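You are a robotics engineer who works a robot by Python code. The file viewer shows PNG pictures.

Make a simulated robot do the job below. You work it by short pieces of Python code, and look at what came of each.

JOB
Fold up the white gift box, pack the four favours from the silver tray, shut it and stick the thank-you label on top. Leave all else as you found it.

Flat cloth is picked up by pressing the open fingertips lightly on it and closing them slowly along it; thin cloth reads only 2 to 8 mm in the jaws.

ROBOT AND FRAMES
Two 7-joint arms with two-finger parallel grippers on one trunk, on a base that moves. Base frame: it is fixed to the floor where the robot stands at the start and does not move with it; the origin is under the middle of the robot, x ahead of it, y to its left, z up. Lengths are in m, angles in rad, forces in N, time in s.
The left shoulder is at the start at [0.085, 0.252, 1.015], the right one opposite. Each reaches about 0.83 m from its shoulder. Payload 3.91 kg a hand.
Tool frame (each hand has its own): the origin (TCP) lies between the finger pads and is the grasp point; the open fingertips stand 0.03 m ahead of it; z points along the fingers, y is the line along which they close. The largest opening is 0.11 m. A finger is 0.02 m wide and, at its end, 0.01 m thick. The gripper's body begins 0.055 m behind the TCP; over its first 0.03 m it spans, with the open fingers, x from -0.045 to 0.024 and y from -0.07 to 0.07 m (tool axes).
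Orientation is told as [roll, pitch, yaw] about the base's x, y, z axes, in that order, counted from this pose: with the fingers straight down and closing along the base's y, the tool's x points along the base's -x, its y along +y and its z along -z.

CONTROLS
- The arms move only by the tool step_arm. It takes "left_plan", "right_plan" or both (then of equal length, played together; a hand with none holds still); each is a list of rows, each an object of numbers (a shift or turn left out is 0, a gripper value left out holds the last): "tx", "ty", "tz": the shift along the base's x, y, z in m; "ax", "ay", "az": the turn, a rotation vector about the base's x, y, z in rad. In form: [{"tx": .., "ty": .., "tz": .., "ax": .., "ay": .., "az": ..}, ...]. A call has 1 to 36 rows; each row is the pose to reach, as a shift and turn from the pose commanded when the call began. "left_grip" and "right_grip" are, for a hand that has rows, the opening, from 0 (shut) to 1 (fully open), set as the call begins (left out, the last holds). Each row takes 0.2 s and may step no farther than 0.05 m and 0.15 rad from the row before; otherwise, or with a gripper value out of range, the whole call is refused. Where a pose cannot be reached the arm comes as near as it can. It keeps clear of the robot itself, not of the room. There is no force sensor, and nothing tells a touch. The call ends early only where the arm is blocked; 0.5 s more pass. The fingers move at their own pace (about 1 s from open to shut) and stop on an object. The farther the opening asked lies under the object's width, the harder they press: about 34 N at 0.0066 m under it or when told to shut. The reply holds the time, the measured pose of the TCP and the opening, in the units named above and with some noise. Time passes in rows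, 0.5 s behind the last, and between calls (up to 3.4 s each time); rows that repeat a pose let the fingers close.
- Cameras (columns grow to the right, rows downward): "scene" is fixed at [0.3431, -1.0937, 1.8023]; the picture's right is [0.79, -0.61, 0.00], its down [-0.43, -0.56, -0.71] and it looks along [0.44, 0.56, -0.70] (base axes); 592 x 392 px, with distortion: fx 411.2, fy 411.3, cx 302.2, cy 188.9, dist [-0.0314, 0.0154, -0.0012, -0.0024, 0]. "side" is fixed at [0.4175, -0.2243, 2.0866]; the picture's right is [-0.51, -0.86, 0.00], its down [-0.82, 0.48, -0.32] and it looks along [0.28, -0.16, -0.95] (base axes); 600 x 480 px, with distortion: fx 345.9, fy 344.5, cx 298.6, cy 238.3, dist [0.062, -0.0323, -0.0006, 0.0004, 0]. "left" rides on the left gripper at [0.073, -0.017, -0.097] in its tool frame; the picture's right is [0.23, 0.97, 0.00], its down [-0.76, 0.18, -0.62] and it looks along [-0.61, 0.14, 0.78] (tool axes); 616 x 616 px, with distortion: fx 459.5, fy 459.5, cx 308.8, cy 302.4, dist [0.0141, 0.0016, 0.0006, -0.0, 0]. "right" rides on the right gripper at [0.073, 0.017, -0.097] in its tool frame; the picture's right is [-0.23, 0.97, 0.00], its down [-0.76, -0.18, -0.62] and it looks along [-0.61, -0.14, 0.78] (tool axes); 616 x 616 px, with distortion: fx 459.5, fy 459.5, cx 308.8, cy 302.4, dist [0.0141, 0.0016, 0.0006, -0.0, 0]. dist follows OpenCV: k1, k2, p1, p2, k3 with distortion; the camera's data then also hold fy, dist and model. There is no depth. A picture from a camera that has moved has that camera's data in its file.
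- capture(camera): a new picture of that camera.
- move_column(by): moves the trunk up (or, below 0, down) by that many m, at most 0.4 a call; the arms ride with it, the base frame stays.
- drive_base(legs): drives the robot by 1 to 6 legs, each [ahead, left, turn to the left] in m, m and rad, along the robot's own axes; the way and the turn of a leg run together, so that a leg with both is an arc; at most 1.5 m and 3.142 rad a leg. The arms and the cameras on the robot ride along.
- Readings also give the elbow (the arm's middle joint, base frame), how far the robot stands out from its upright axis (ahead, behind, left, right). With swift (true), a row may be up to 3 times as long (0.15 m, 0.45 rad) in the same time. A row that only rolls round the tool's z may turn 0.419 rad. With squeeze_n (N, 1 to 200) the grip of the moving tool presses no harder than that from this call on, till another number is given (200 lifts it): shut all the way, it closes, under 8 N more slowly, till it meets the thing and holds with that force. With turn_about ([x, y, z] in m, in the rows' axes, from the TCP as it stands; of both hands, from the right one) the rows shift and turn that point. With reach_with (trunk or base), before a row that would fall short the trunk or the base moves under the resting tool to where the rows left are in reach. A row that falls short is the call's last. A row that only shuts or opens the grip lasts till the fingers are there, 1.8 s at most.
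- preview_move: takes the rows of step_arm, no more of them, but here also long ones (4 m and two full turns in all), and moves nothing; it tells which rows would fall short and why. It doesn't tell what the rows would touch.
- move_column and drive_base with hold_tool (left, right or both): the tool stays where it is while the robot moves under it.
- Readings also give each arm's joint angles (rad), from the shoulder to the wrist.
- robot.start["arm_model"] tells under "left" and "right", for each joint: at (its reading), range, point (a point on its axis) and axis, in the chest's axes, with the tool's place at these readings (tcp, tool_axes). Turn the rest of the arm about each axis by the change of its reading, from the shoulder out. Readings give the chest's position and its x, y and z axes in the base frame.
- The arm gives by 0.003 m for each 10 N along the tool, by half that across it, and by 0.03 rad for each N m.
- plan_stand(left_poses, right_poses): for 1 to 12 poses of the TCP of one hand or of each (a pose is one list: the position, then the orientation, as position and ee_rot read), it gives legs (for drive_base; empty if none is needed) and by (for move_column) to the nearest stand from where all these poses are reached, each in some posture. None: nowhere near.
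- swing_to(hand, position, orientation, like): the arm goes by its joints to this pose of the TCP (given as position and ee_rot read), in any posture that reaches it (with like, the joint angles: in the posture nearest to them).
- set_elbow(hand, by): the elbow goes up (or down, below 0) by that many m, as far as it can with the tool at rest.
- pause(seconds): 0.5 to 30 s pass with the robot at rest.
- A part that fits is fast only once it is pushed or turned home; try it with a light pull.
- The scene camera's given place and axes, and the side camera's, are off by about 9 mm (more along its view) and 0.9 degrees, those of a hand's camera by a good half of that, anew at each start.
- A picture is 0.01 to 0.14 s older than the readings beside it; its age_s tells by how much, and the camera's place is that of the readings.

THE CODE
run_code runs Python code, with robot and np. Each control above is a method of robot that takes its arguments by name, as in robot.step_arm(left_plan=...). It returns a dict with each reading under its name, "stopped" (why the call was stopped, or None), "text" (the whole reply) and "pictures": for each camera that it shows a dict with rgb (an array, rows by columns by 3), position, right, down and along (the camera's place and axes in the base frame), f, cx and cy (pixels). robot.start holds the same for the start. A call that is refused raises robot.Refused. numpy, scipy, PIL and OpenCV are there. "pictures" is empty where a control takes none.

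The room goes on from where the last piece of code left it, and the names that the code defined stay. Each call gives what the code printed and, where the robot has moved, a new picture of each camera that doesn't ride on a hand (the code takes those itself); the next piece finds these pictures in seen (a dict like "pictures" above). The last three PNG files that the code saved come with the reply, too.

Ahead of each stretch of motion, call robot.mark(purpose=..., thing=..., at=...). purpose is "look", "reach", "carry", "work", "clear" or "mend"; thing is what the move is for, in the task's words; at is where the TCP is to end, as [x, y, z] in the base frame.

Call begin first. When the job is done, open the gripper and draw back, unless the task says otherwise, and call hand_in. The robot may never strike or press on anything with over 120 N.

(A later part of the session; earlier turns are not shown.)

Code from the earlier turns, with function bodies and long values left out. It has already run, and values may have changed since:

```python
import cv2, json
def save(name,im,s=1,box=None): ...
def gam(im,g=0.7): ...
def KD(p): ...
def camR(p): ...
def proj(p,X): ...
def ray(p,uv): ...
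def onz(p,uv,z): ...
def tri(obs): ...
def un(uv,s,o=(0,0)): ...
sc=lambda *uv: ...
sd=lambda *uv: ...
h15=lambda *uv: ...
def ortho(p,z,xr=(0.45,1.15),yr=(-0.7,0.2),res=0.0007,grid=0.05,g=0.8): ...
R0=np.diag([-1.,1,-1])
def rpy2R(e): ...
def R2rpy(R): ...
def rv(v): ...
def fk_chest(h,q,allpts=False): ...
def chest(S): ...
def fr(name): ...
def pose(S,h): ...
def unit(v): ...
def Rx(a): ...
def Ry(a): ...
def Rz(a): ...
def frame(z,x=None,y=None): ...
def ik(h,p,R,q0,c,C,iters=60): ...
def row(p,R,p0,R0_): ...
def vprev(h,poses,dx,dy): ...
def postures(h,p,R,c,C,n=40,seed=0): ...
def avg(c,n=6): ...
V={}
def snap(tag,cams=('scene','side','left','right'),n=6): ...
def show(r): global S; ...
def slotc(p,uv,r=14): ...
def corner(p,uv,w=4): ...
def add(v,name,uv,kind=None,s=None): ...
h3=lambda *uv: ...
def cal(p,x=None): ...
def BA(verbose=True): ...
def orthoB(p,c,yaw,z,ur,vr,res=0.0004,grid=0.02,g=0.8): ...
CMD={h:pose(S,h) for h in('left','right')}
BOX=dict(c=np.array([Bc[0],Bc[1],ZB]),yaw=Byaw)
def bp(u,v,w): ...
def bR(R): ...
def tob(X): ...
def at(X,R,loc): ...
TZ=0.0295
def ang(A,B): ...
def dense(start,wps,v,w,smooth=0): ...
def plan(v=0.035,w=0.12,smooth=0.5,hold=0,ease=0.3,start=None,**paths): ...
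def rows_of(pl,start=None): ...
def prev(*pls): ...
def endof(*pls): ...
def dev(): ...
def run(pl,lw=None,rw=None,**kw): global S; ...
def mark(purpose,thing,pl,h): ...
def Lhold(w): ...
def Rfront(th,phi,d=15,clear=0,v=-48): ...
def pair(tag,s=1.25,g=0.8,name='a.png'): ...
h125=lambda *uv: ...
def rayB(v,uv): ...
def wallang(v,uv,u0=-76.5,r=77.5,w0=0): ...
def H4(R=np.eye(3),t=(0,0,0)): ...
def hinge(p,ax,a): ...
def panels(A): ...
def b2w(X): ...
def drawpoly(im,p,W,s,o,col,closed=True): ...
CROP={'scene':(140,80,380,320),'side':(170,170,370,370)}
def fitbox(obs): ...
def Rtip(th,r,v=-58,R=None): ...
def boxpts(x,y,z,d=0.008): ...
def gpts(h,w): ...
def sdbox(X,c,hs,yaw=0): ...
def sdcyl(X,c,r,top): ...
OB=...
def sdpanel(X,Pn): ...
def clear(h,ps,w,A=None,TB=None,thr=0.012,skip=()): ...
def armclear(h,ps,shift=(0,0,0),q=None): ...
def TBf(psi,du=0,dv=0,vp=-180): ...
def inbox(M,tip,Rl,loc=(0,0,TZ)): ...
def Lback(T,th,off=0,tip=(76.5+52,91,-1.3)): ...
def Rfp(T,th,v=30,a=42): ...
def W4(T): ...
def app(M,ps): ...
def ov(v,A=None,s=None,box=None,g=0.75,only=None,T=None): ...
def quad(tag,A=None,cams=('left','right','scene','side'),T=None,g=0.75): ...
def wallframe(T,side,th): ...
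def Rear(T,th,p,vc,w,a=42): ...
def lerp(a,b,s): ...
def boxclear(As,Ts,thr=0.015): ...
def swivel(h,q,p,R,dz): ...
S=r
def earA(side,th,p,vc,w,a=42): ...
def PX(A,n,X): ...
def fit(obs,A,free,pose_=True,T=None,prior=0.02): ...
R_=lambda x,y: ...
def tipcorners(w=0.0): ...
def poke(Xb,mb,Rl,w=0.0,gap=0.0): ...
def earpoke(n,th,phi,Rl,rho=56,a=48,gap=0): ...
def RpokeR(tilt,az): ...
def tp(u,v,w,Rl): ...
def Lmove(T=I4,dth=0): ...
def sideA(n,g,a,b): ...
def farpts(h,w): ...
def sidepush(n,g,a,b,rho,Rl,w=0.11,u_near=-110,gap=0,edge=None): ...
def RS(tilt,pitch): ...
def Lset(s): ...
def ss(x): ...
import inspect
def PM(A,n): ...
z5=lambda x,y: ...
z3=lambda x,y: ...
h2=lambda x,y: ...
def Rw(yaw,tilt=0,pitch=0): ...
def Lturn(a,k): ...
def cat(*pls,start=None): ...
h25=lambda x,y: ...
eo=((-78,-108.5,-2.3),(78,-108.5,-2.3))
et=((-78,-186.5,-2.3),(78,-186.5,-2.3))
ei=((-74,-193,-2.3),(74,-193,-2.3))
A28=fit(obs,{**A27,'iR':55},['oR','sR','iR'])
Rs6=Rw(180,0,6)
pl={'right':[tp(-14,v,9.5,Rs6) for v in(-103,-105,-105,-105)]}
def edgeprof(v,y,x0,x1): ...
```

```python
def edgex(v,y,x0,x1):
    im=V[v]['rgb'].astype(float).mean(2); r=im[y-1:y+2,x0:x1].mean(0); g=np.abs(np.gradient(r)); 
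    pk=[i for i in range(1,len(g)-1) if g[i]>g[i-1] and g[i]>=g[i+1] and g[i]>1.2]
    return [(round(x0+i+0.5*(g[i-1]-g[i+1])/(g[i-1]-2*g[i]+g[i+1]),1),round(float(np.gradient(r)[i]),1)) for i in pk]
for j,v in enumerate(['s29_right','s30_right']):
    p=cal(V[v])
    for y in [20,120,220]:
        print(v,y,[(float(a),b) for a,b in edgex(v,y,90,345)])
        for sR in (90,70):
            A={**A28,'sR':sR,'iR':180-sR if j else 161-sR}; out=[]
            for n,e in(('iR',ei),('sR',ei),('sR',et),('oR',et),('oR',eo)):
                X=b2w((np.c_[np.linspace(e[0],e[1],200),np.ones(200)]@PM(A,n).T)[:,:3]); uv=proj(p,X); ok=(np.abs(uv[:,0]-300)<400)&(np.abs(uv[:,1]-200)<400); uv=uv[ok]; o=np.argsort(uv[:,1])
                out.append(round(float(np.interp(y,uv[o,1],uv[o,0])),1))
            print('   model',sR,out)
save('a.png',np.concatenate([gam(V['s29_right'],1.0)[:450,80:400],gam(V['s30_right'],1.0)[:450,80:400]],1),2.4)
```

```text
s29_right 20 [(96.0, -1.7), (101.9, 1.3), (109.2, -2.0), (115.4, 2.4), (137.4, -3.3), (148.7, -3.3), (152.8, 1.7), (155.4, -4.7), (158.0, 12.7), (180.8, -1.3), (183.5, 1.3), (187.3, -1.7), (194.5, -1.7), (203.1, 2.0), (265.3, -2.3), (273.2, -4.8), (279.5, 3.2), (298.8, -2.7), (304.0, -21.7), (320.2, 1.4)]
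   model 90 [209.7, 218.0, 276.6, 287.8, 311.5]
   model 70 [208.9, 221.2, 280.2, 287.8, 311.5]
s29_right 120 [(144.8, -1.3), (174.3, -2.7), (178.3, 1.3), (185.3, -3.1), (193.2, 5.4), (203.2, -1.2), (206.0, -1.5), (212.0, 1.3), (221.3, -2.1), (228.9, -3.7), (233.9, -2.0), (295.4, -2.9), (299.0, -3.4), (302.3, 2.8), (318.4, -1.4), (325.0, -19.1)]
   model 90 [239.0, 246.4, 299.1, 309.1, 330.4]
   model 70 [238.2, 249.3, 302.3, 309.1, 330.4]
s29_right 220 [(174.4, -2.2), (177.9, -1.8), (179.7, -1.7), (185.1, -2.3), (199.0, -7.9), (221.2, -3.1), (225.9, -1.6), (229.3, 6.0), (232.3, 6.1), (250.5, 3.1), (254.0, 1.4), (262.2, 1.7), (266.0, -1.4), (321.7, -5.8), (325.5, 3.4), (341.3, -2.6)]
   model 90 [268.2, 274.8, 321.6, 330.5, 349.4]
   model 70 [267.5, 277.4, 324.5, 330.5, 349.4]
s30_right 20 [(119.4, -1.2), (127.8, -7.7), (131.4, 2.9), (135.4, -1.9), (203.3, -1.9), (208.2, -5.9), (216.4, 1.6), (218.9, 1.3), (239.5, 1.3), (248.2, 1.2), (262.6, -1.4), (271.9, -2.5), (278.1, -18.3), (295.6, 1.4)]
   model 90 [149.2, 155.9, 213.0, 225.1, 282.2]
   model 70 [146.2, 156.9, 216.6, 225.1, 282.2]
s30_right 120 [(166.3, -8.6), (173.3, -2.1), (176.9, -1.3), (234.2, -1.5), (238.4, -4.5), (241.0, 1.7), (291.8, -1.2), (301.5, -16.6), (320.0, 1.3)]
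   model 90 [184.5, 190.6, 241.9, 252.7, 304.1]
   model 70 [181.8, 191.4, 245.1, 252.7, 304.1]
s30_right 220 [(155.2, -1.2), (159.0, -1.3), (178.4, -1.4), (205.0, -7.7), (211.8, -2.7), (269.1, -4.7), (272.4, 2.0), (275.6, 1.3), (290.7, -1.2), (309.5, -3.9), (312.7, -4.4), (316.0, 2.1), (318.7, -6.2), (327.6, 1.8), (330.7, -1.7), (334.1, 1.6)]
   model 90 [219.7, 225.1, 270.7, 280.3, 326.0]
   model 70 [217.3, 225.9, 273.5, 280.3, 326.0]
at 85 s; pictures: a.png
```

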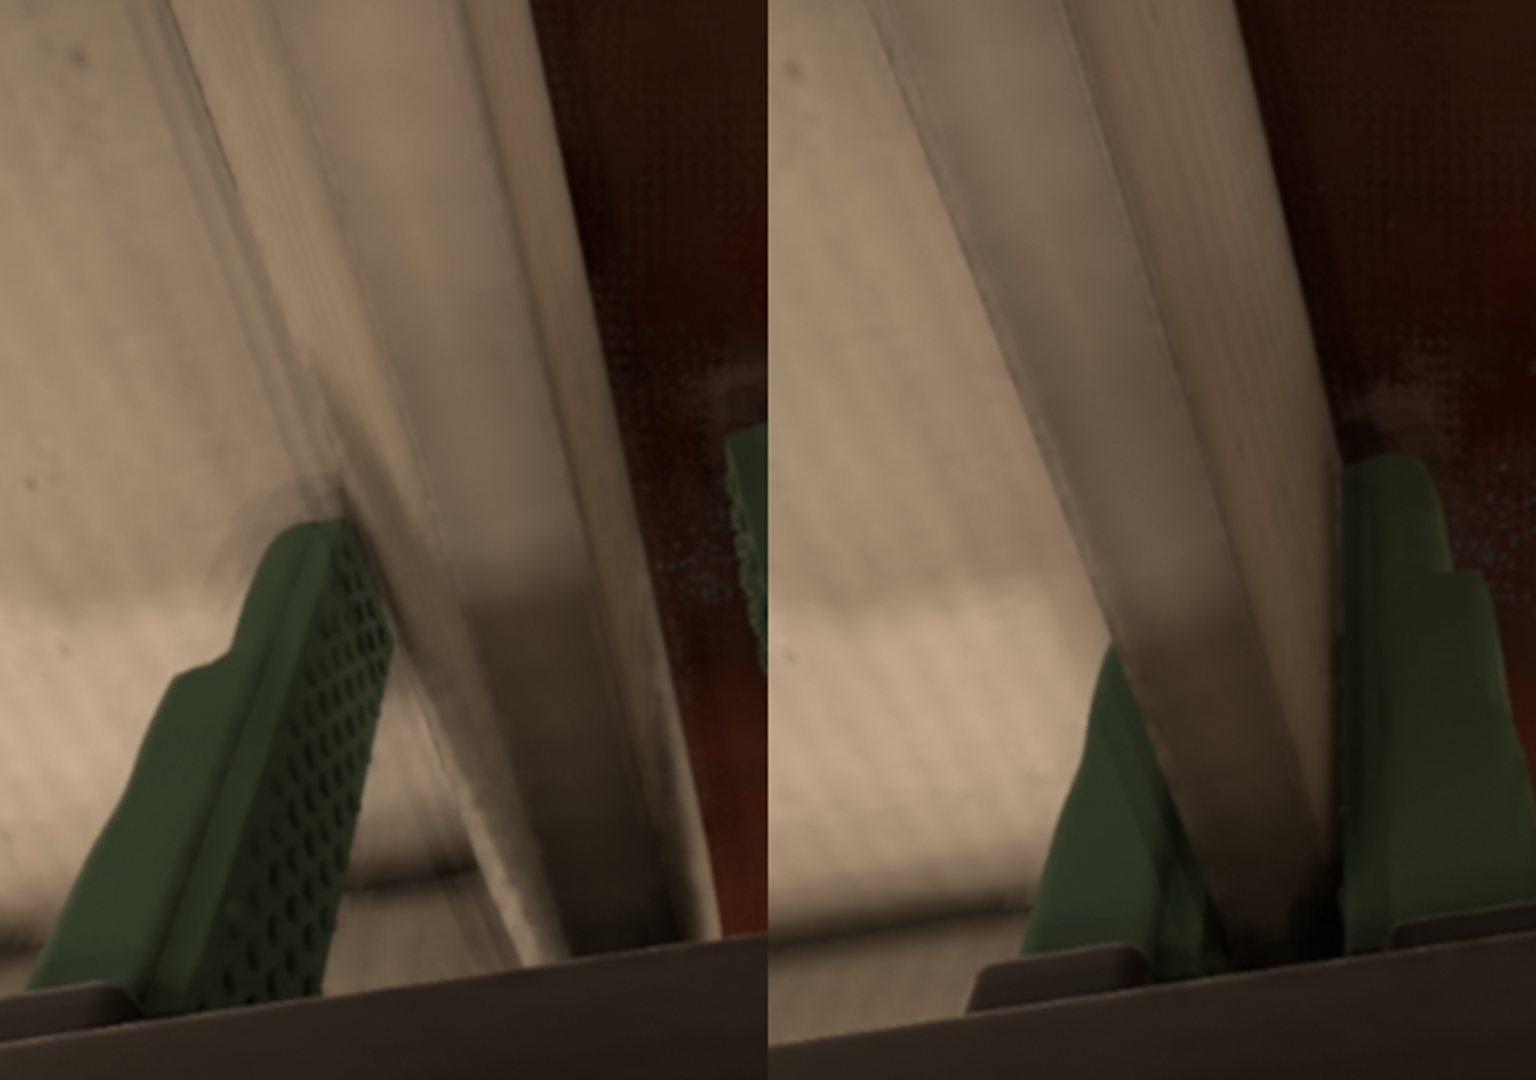

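```python
import linecache
ks=sorted([k for k in linecache.cache if k.startswith('code')],key=lambda s:int(s[4:]) if s[4:].isdigit() else 0)
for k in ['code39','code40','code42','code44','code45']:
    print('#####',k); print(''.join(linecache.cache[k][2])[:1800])
save('a.png',np.concatenate([gam(V['s16_right'],0.75),gam(V['s17_right'],0.75),gam(V['s18_right'],0.75)],1),1)
```

```text
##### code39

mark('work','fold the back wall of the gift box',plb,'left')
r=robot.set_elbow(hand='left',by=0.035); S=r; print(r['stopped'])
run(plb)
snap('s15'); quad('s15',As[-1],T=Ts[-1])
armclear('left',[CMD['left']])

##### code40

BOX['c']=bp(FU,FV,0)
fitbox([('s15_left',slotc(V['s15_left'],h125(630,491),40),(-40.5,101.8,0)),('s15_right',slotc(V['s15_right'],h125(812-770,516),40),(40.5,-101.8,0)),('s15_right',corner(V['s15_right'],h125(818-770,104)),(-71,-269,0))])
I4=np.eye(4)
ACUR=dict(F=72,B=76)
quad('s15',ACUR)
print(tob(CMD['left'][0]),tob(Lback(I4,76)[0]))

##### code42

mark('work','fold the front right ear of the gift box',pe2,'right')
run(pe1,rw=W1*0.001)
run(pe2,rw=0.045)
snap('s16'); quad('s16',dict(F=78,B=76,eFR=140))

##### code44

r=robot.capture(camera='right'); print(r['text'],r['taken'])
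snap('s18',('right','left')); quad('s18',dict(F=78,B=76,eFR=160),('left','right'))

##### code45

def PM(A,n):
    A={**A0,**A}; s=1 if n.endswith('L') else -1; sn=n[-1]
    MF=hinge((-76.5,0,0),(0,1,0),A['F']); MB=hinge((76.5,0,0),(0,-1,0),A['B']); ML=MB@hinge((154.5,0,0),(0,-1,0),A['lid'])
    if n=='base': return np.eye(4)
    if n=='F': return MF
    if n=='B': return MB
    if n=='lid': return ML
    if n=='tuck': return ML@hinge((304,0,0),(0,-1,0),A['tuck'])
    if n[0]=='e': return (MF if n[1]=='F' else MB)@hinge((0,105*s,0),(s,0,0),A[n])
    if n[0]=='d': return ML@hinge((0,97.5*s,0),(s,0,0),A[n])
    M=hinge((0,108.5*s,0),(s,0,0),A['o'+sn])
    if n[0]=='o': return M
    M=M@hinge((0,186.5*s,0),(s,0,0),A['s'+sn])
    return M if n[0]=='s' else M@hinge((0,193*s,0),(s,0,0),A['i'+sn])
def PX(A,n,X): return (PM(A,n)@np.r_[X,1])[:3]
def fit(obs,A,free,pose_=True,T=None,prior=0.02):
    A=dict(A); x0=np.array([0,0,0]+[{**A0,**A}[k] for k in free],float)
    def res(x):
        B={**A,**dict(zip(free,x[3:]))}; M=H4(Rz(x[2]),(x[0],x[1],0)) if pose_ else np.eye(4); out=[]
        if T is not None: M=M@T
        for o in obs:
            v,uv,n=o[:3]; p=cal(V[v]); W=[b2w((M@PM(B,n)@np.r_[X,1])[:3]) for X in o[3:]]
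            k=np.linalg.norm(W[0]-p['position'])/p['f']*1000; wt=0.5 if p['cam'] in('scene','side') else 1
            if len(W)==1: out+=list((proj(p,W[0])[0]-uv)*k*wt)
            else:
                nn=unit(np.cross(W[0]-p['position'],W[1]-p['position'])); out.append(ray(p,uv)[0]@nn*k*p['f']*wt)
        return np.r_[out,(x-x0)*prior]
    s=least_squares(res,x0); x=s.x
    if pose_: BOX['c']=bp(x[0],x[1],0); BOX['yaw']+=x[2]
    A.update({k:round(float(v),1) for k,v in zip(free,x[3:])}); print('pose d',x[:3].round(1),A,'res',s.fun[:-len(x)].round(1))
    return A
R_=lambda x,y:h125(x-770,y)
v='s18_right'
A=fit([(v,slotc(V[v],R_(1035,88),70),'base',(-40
at 85 s; pictures: a.png
```

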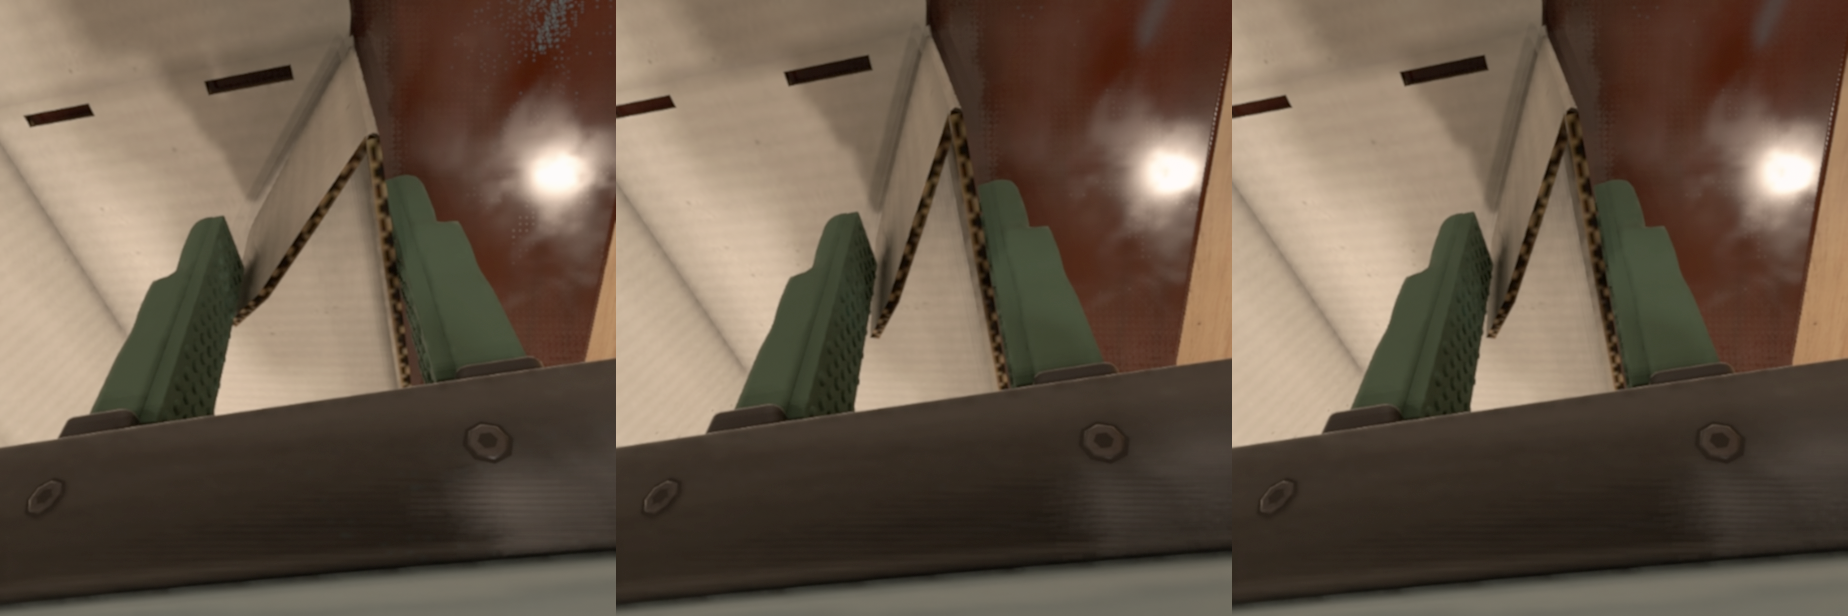

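```python
from scipy.spatial import cKDTree
def RpL(tilt,az=0): return Rz(az)@Rx(-tilt)@Rz(90)@R0
def fpush(Xb,mb,Rl,w,ys,gap=0):
    # put the nearest tip corner of the finger(s) on side(s) ys against point Xb with outward normal mb
    C=np.array([[x,s*(w/2*1000+y),-2] for s in ys for x in(-9.5,9.5) for y in(0,9)])@Rl.T; mb=unit(mb)
    d=C@mb; wt=np.exp(-(d-d.min())/1.5); c=(C*wt[:,None]).sum(0)/wt.sum(); c+=mb*(d.min()-c@mb)
    return at(bp(*(np.array(Xb)+mb*gap-c)),bR(Rl),(0,0,TZ))
def earpush(n,A,phi,Rl,w,ys,rho=55,a=48,gap=0):
    s=1 if n[-1]=='L' else -1; f=-1 if n[1]=='F' else 1
    M=PM({**A,n:phi},n); X=(M@[f*(76.5+a),s*(105+rho),-2.3,1])[:3]
    return fpush(X,-M[:3,2],Rl,w,ys,gap)
def cloud(h,ps,w): 
    G=gpts(h,w); return {k:Y@ps[1].T+ps[0] for k,Y in G.items()}
def handgap(psL,wL,psR,wR):
    n=max(len(psL),len(psR)); best=(1,)
    for i in range(n):
        a=cloud('left',psL[min(i,len(psL)-1)],wL); b=cloud('right',psR[min(i,len(psR)-1)],wR)
        for k,X in a.items():
            for j,Y in b.items():
                d=cKDTree(Y).query(X)[0].min()
                if d<best[0]: best=(d,k,j,i)
    print('hand gap %.0f'%(best[0]*1000),best[1:])
AC={**A28,'B':86.2,'oR':90,'sR':90,'iR':90}
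WB=0.030
def beL(ph,gap=0): return earpush('eBL',AC,ph,RpL(np.interp(ph,[0,60,150],[60,55,48]),np.interp(ph,[0,40,150],[0,6,45])),WB,(-1,),rho=55,a=48,gap=gap)
pl1=plan(left=[beL(0,9)],v=0.016); pl1['right']=[CMD['right']]*len(pl1['left'])
phs=[0,15,35,55,75,95,115,130,142,151]
pl2=plan(left=[beL(p) for p in phs],start=endof(pl1),v=0.018,smooth=0.3); pl2['right']=[CMD['right']]*len(pl2['left'])
clear('left',pl1['left'],WB,AC,thr=0.02)
clear('left',[beL(p) for p in phs],WB,[{**AC,'eBL':p} for p in phs],thr=0.02)
handgap(pl2['left'],WB,[CMD['right']],0.009)
armclear('left',pl1['left']+pl2['left'])
prev(pl1,pl2)
print([tob(p).round(0) for p,R in pl1['left']+pl2['left'][::3]])
```

```text
left close: cam-dL 9@0, f--eBL 11@4, body-eBL 13@0, f--B 14@0, f+-eBL 15@0, f+-B 15@0
left close: f--eBL 1@7, body-eFL 1@6, body-F 1@7, f+-eBL 13@5
hand gap 64 ('body', 'body', 10)
left arm: {'disp': (26, 0), 'label': (27, 0)} maxerr 0.0001
    0 [ 2.3   0.77 -2.11  1.63  0.04  0.6  -1.79] el [0.55 0.16 1.03] wr [ 0.76 -0.02  0.9 ]
    3 [ 2.42  0.83 -2.24  1.66 -0.05  0.63 -1.74] el [0.53 0.18 1.05] wr [0.75 0.02 0.91]
    6 [ 2.5   0.88 -2.32  1.81 -0.1   0.52 -1.68] el [0.52 0.19 1.07] wr [0.72 0.02 0.92]
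    9 [ 2.66  0.82 -2.46  2.11 -0.09  0.07 -1.49] el [0.52 0.18 1.11] wr [ 0.65 -0.03  0.93]
    12 [ 2.72  0.54 -2.46  2.24  0.15 -0.44 -1.29] el [0.56 0.1  1.15] wr [ 0.61 -0.12  0.94]
    15 [ 2.73  0.32 -2.41  2.17  0.39 -0.62 -1.17] el [0.58 0.04 1.16] wr [ 0.61 -0.18  0.95]
rows [5, 11] -> every row is in reach
[array([ 79., 131.,  61.]), array([ 78., 145.,  60.]), array([ 77., 162.,  59.]), array([ 76., 176.,  58.]), array([ 75., 185.,  57.]), array([ 64., 185.,  57.]), array([ 22., 169.,  57.]), array([ -1., 114.,  60.]), array([10., 70., 60.])]
at 85 s; pictures: scene, side
```

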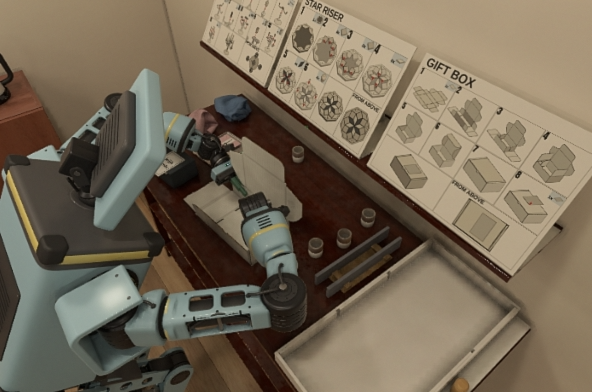

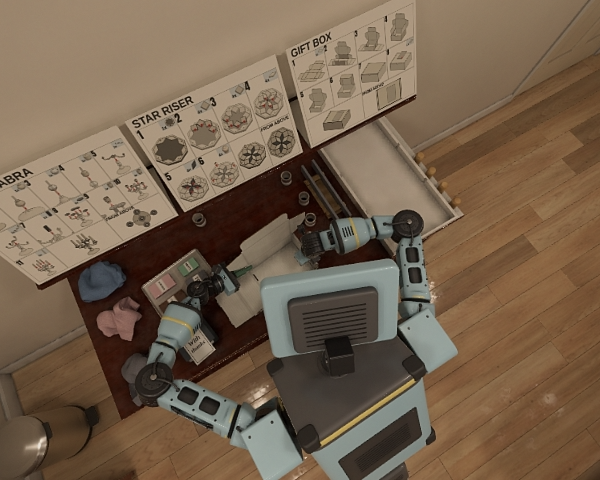

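```python
def beL(ph,gap=0): return earpush('eBL',AC,ph,RpL(np.interp(ph,[0,70,150],[54,41,38]),np.interp(ph,[0,40,100,150],[0,6,22,40])),WB,(-1,),rho=54,a=53,gap=gap)
pl1=plan(left=[beL(0,9)],v=0.014,w=0.06); pl1['right']=[CMD['right']]*len(pl1['left'])
phs=[0,15,35,55,75,95,115,130,142,151]
pl2=plan(left=[beL(p) for p in phs],start=endof(pl1),v=0.016,smooth=0.3); pl2['right']=[CMD['right']]*len(pl2['left'])
clear('left',pl1['left'],WB,AC,thr=0.02)
clear('left',[beL(p) for p in phs],WB,[{**AC,'eBL':p} for p in phs],thr=0.02)
handgap(pl2['left'],WB,[CMD['right']],0.009)
armclear('left',pl1['left']+pl2['left'])
prev(pl1,pl2)
print([tob(p).round(0) for p,R in pl1['left']+pl2['left'][::3]])
```

```text
left close: cam-dL 7@0, f--eBL 11@4, body-eBL 13@0, f--B 14@0, f+-eBL 15@0, f+-B 15@0
left close: f--eBL 1@6, f+-eBL 12@4, body-eFL 19@7
hand gap 64 ('body', 'body', 11)
left arm: {'disp': (30, 0), 'label': (31, 0)} maxerr 0.0001
    0 [ 2.32  0.76 -2.13  1.63  0.03  0.59 -1.78] el [0.55 0.16 1.04] wr [ 0.76 -0.02  0.9 ]
    3 [ 2.52  0.78 -2.32  1.68 -0.09  0.61 -1.65] el [0.54 0.17 1.08] wr [0.75 0.   0.93]
    6 [ 2.64  0.79 -2.43  1.81 -0.15  0.51 -1.56] el [0.53 0.17 1.1 ] wr [0.73 0.   0.94]
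    9 [ 2.8   0.7  -2.53  2.04 -0.53  0.24 -0.97] el [0.52 0.15 1.15] wr [ 0.68 -0.05  0.97]
    12 [ 2.77  0.57 -2.4   2.15 -1.94  0.29  0.76] el [0.55 0.11 1.16] wr [ 0.64 -0.12  0.98]
    16 [ 2.62  0.46 -2.18  2.08 -2.11  0.63  1.19] el [0.58 0.08 1.13] wr [ 0.64 -0.19  0.98]
rows [5, 12] -> every row is in reach
[array([ 79., 131.,  62.]), array([ 78., 144.,  63.]), array([ 77., 160.,  64.]), array([ 76., 174.,  64.]), array([ 75., 183.,  65.]), array([ 65., 183.,  65.]), array([ 29., 171.,  66.]), array([  3., 125.,  70.]), array([ 7., 80., 70.])]
at 85 s; pictures: scene, side
```

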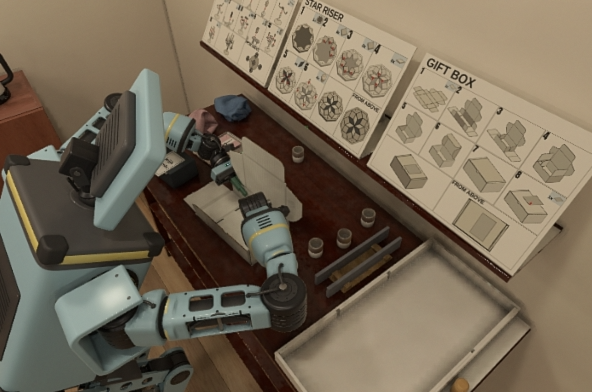

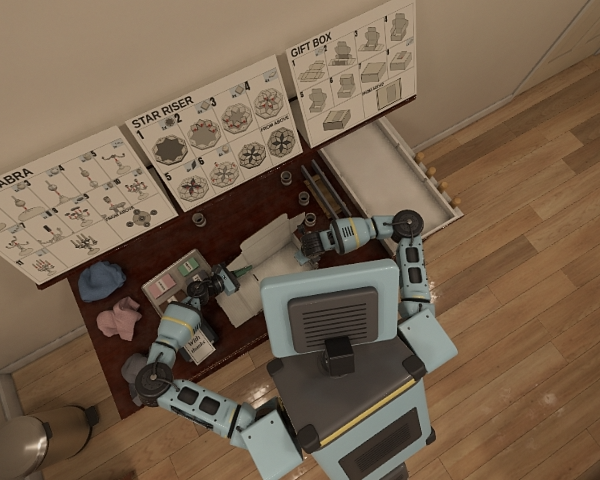

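```python
am=robot.start['arm_model']
for h in('left','right'):
    J=am[h]['joints'] if 'joints' in am[h] else am[h]
    print(h,[(np.round(j['at'],2),np.round(j['range'],2).tolist()) for j in J])
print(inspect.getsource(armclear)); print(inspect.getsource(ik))
print(OB.keys())
```

```text
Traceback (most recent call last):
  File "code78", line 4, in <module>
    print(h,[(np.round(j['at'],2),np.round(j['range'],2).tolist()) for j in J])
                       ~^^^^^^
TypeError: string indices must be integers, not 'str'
at 85 s; pictures: none, as the robot has not moved
```

```python
pl1b=cat({'left':[CMD['left']]},pl1)
mark('reach','back left ear of the gift box',pl1b,'left')
run(pl1b,lw=WB,rw=0.0,squeeze_n=4)
snap('s31'); quad('s31',AC)
for y in [20,120,220]: print(y,[(float(a),b) for a,b in edgex('s31_right',y,90,345) if abs(b)>3])
```

```text
EXTRA ["left joints allow a turn about the tool's z of: [1.92, -4.887]", "right joints allow a turn about the tool's z of: [4.887, -1.047]"]
t 87.5 chest [ 0.2763 -0.3037  1.0222]
  left box [ 73.3 184.8  64.9] dev mm [-2.3  1.5  0.2] rot [-0.002 -0.003  0.001] w 0.0303 q [ 2.53  0.82 -2.3   1.7  -0.22  0.62 -1.54] el [0.53 0.18 1.07]
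  right box [ -17.4 -103.7   39. ] dev mm [-0.5  1.3  0.2] rot [-0.     0.002  0.005] w 0.0093 q [ 2.2   0.64 -1.65  1.94  1.46 -1.46 -1.94] el [ 0.58 -0.73  1.02]
20 [(129.0, -5.8), (210.0, -6.1), (278.7, -17.7)]
120 [(167.8, -9.3), (240.1, -4.4), (301.8, -17.6)]
220 [(206.1, -9.0), (270.1, -4.4), (310.4, -3.9), (312.9, -4.9), (319.8, -5.5)]
at 88 s; pictures: scene, side, a.png, b.png
```

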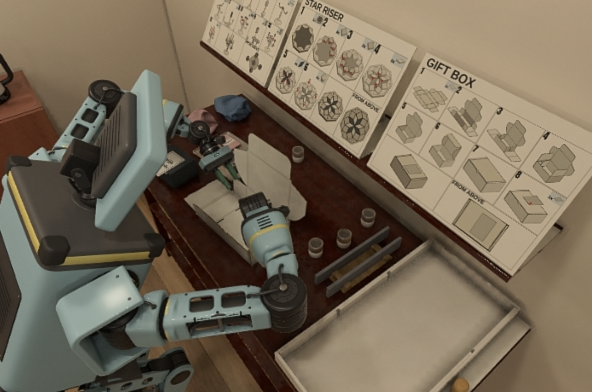

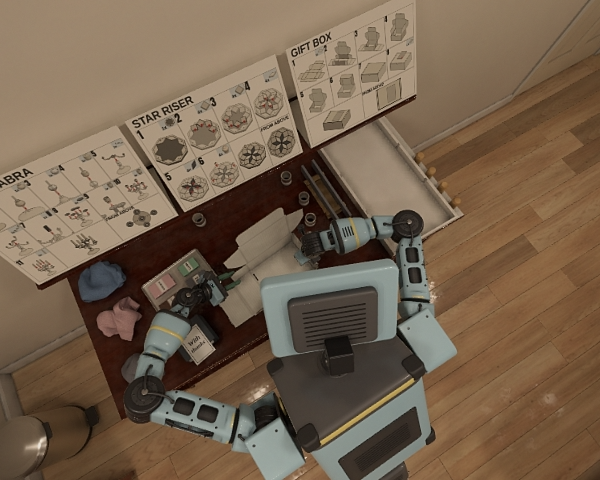

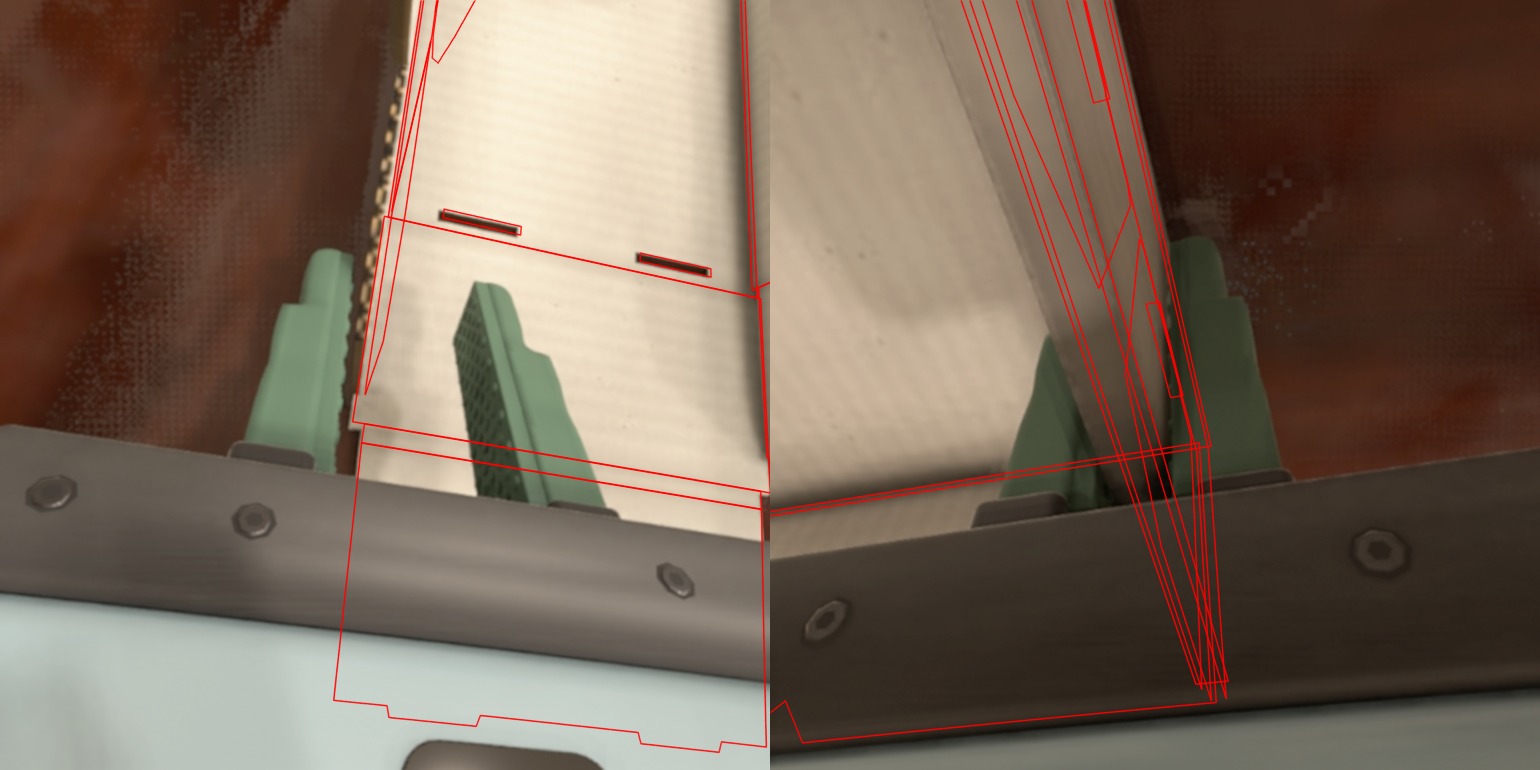

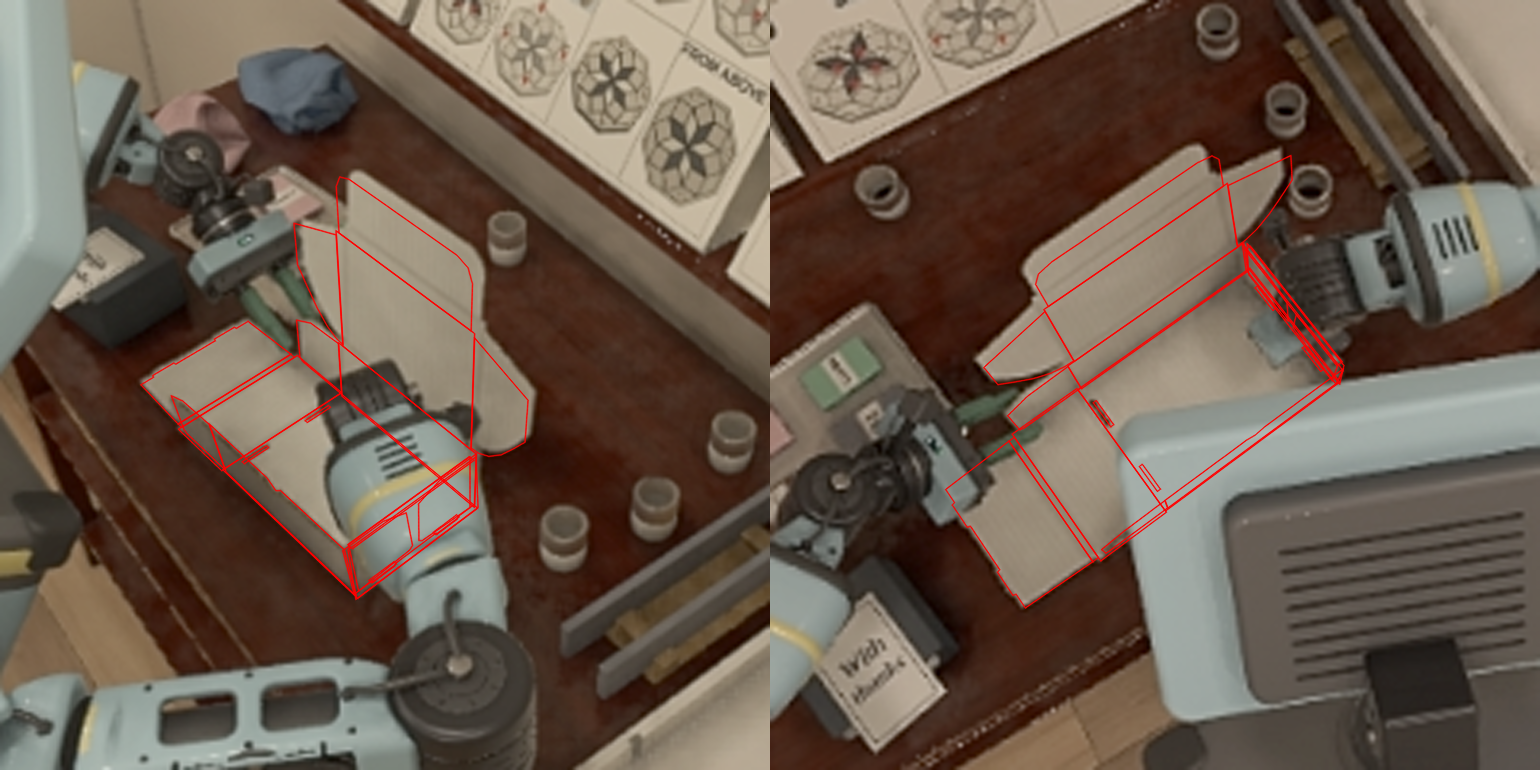

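```python
save('a.png',gam(V['s31_left'],0.9),2,(200,0,616,460))
v='s31_left'
L_=lambda x,y:h125(x,y)
obs=[(v,slotc(V[v],L_(478,223),45),'base',(40.5,101.85,0)),(v,slotc(V[v],L_(672,265),45),'base',(-40.5,101.85,0))]
sc=lambda x,y,c: np.array([CROP[c][0]+(x+.5)*(CROP[c][2]-CROP[c][0])/770-.5,CROP[c][1]+(y+.5)*(CROP[c][2]-CROP[c][0])/770-.5])
obs+=[('s31_side',sc(1283-770,149,'side'),'dR',(273,-167,0)),('s31_side',sc(975-770,356,'side'),'dL',(273,167,0)),('s31_scene',sc(303,221,'scene'),'dL',(273,167,0)),
('s31_right',(278.7,20),'oR',*eo),('s31_right',(301.8,120),'oR',*eo)]
A31=fit(obs,AC,['B'])
dev()
```

```text
pose d [ 1.2  0.6 -0.3] {'F': 86.4, 'B': 83.4, 'eFR': 90, 'eBR': 90, 'oR': 90, 'sR': 90, 'iR': 90} res [ 0.4 -0.6 -0.3  0.4  0.4 -0.7  0.5  0.5 -0.2 -1.5 -0.1  0.3]
  left box [ 71.3 184.5  64.9] dev mm [-2.3  1.5  0.2] rot [-0.002 -0.003  0.001] w 0.0303 q [ 2.53  0.82 -2.3   1.7  -0.22  0.62 -1.54] el [0.53 0.18 1.07]
  right box [ -18.1 -104.4   39. ] dev mm [-0.5  1.3  0.2] rot [-0.     0.002  0.005] w 0.0093 q [ 2.2   0.64 -1.65  1.94  1.46 -1.46 -1.94] el [ 0.58 -0.73  1.02]
at 88 s; pictures: a.png
```

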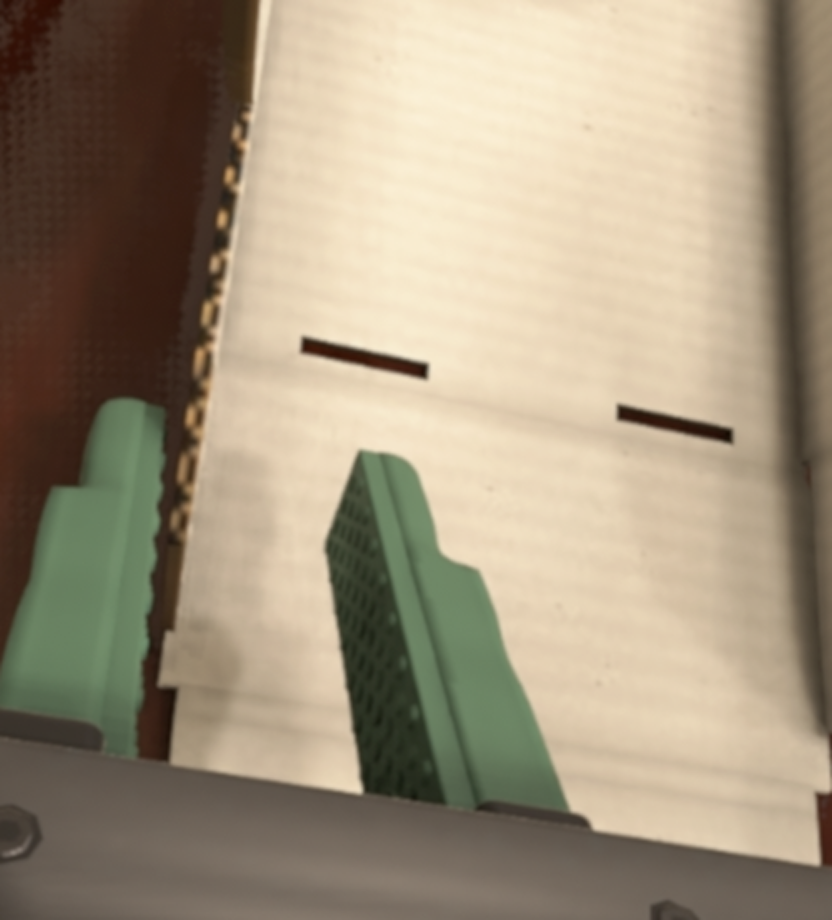

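```python
AC={**A31,'B':84.0,'lid':-0.8}
phs=[8,22,38,55,75,95,115,130,142,151]
pl2=plan(left=[beL(p) for p in phs],v=0.015,smooth=0.3); pl2['right']=[CMD['right']]*len(pl2['left'])
mark('work','fold the back left ear of the gift box',pl2,'left')
run(pl2,lw=WB,rw=0.0,squeeze_n=200)
snap('s32'); quad('s32',{**AC,'eBL':150})
```

```text
EXTRA ["left joints allow a turn about the tool's z of: [4.887, -3.142]", "right joints allow a turn about the tool's z of: [4.887, -1.047]"]
t 91.5 chest [ 0.2764 -0.303   1.0256]
  left box [21.4 61.4 67.9] dev mm [ 0.2 -1.  -2.4] rot [-0.001 -0.004 -0.003] w 0.0305 q [ 2.57  0.49 -2.13  2.06 -2.1   0.66  1.13] el [0.58 0.08 1.12]
  right box [ -18.2 -104.5   39. ] dev mm [-0.6  1.2  0.2] rot [ 0.001  0.001 -0.   ] w 0.0088 q [ 2.19  0.64 -1.66  1.94  1.45 -1.46 -1.94] el [ 0.58 -0.73  1.01]
at 91 s; pictures: scene, side, a.png, b.png
```

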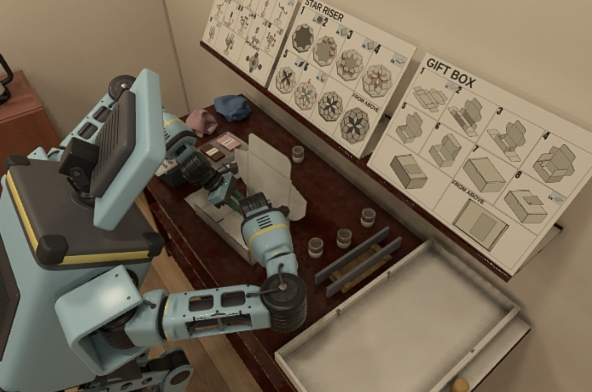

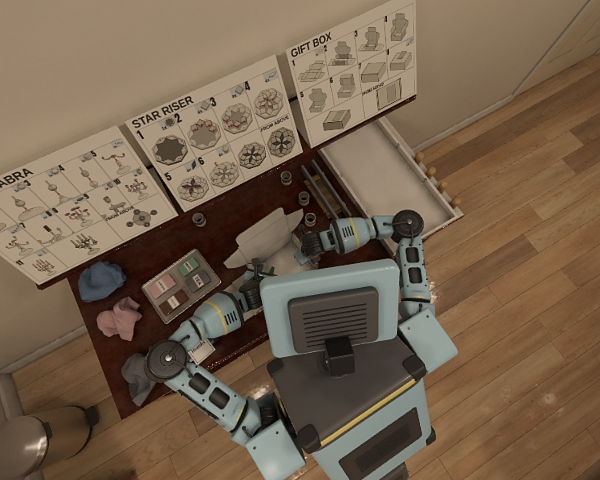

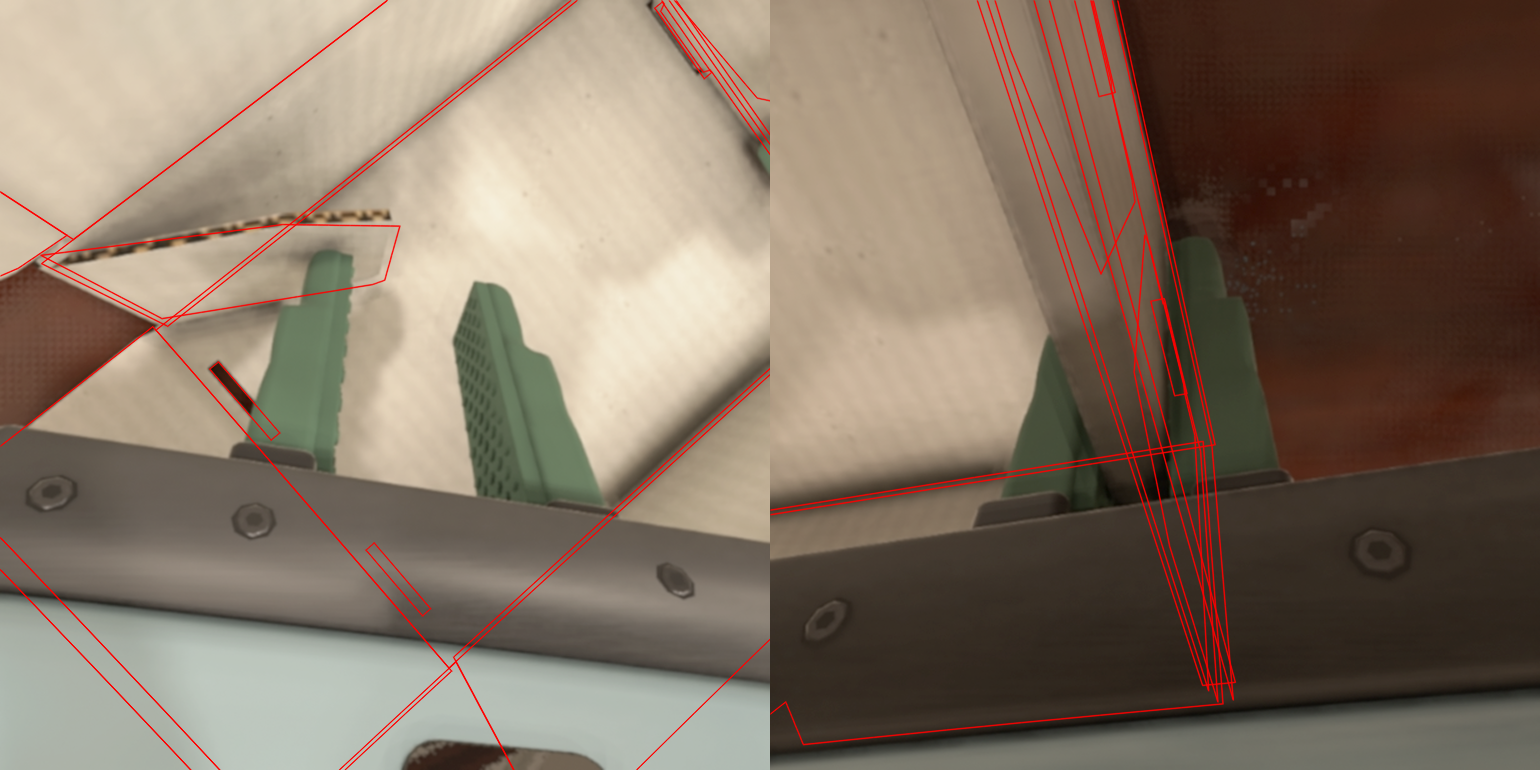

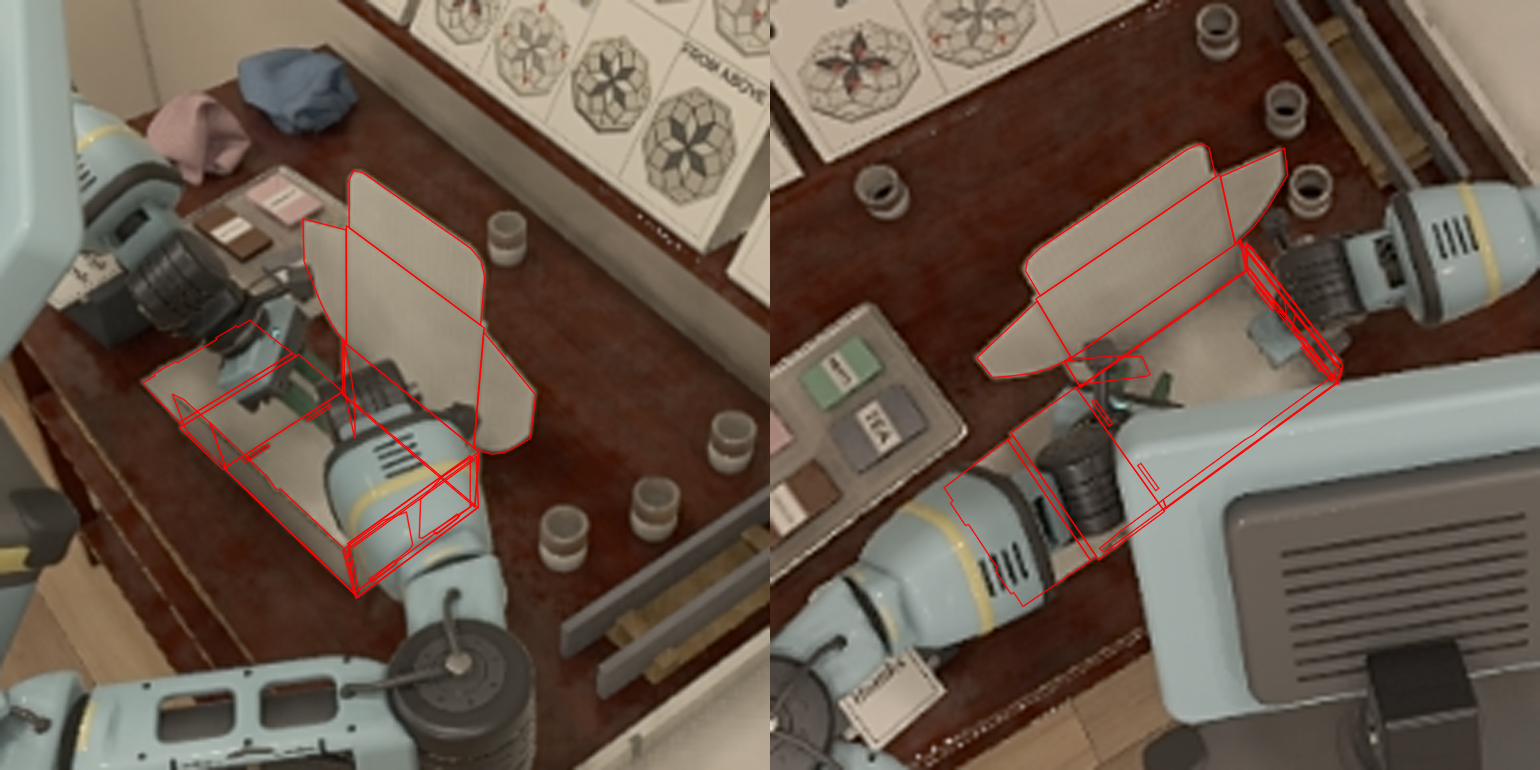

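```python
snap('s32b',('left',),16)
box=(500,0,616,130)
a=ov('s32b_left',None,6,box,g=1.0); b=ov('s32b_left',AC,6,box,g=1.0,only=('iR','slotR1'))
save('a.png',np.concatenate([a,b],1))
v='s32_left'
obs=[(v,L_(390,210),'eBL',(137,178,0)),(v,L_(391,220),'eBL',(137,178,-2.3)),(v,L_(213,366),'base',(56,101.85,0)),(v,L_(42,260),'B',(153,105,-1.15))]
B0=dict(BOX); A32=fit(obs,{**AC,'eBL':150},['eBL','B']); BOX.update(B0)
print(tob(cal(V[v])['position']))
```

```text
pose d [0.7 0.2 0.4] {'F': 86.4, 'B': 83.8, 'eFR': 90, 'eBR': 90, 'oR': 90, 'sR': 90, 'iR': 90, 'lid': -0.8, 'eBL': 152.9} res [ 0.6 -0.1  1.  -0.3 -0.2 -0.  -1.1  0.4]
[ 35.4743  79.0644 196.0905]
at 91 s; pictures: a.png
```

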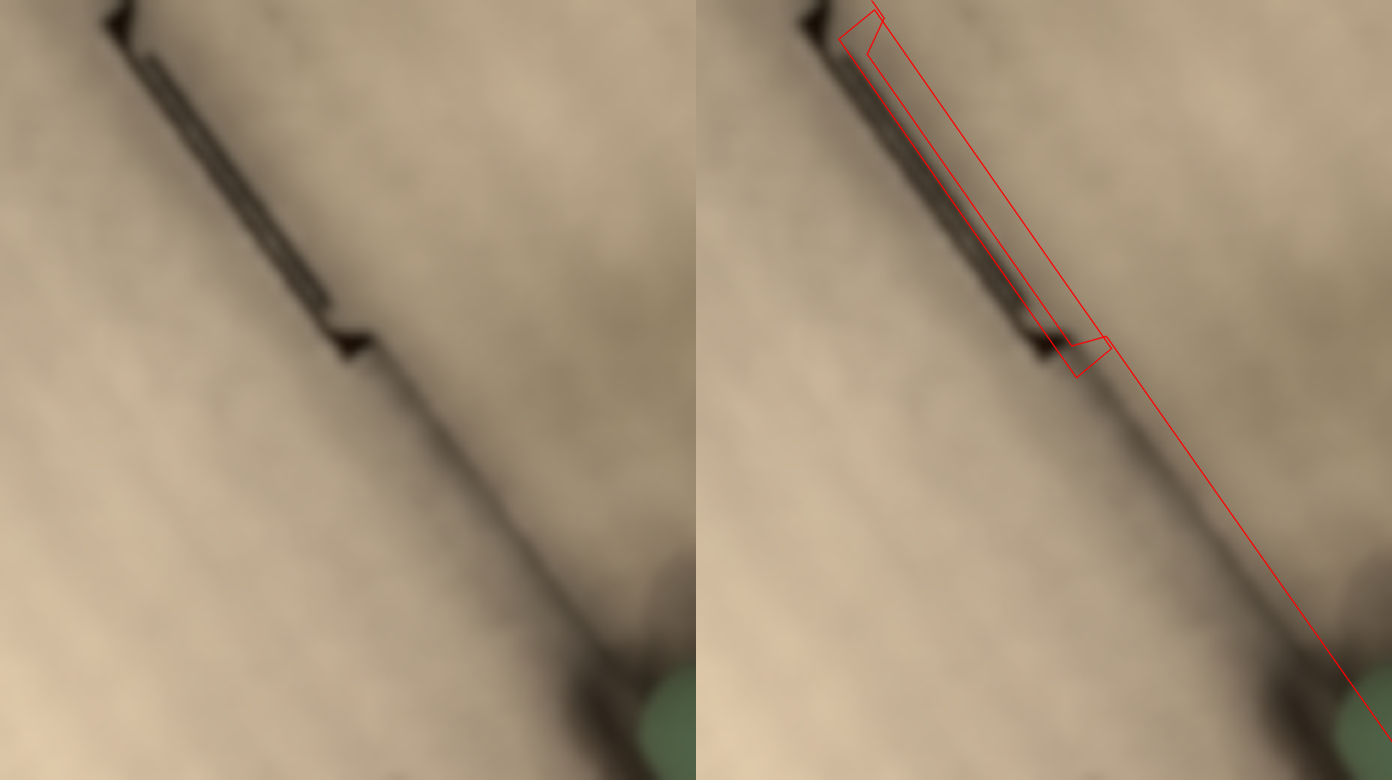

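```python
save('a.png',np.concatenate([cv2.resize(V['s22_right']['rgb'][290:420,80:420],None,fx=4,fy=4,interpolation=cv2.INTER_CUBIC),cv2.resize(V['s24_right']['rgb'][250:380,120:460],None,fx=4,fy=4,interpolation=cv2.INTER_CUBIC)],0))
best=[]
for k in V:
    if k.endswith(('left','right')) and int(''.join(c for c in k.split('_')[0] if c.isdigit()))<22:
        p=cal(V[k])
        for s in(1,-1):
            for u in(40,-40):
                X=np.array([0.70+u/1000,-0.35+s*0.27,0.763]); 
                if (X-p['position'])@p['along']>0:
                    uv=proj(p,X)[0]
                    if 0<uv[0]<616 and 0<uv[1]<400: best.append((round(np.linalg.norm(X-p['position']),3),k,s,u,uv.round()))
print(sorted(best,key=lambda a:a[0])[:12])
```

```text
[(np.float64(0.198), 's11_left', 1, 40, array([ 19., 318.])), (np.float64(0.269), 's11_left', 1, -40, array([ 70., 388.])), (np.float64(0.353), 's2_left', 1, -40, array([408., 111.])), (np.float64(0.379), 's2_left', 1, 40, array([372., 212.])), (np.float64(0.389), 's11_right', 1, -40, array([311., 339.])), (np.float64(0.389), 's12_right', 1, -40, array([308., 343.])), (np.float64(0.424), 's11_right', 1, 40, array([228., 336.])), (np.float64(0.424), 's12_right', 1, 40, array([226., 339.])), (np.float64(0.537), 's0_right', -1, -40, array([ 81., 341.])), (np.float64(0.537), 's20_right', 1, 40, array([431., 279.])), (np.float64(0.548), 's12_left', -1, -40, array([354.,  14.])), (np.float64(0.548), 's13_left', -1, -40, array([352.,  12.]))]
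at 91 s; pictures: a.png
```

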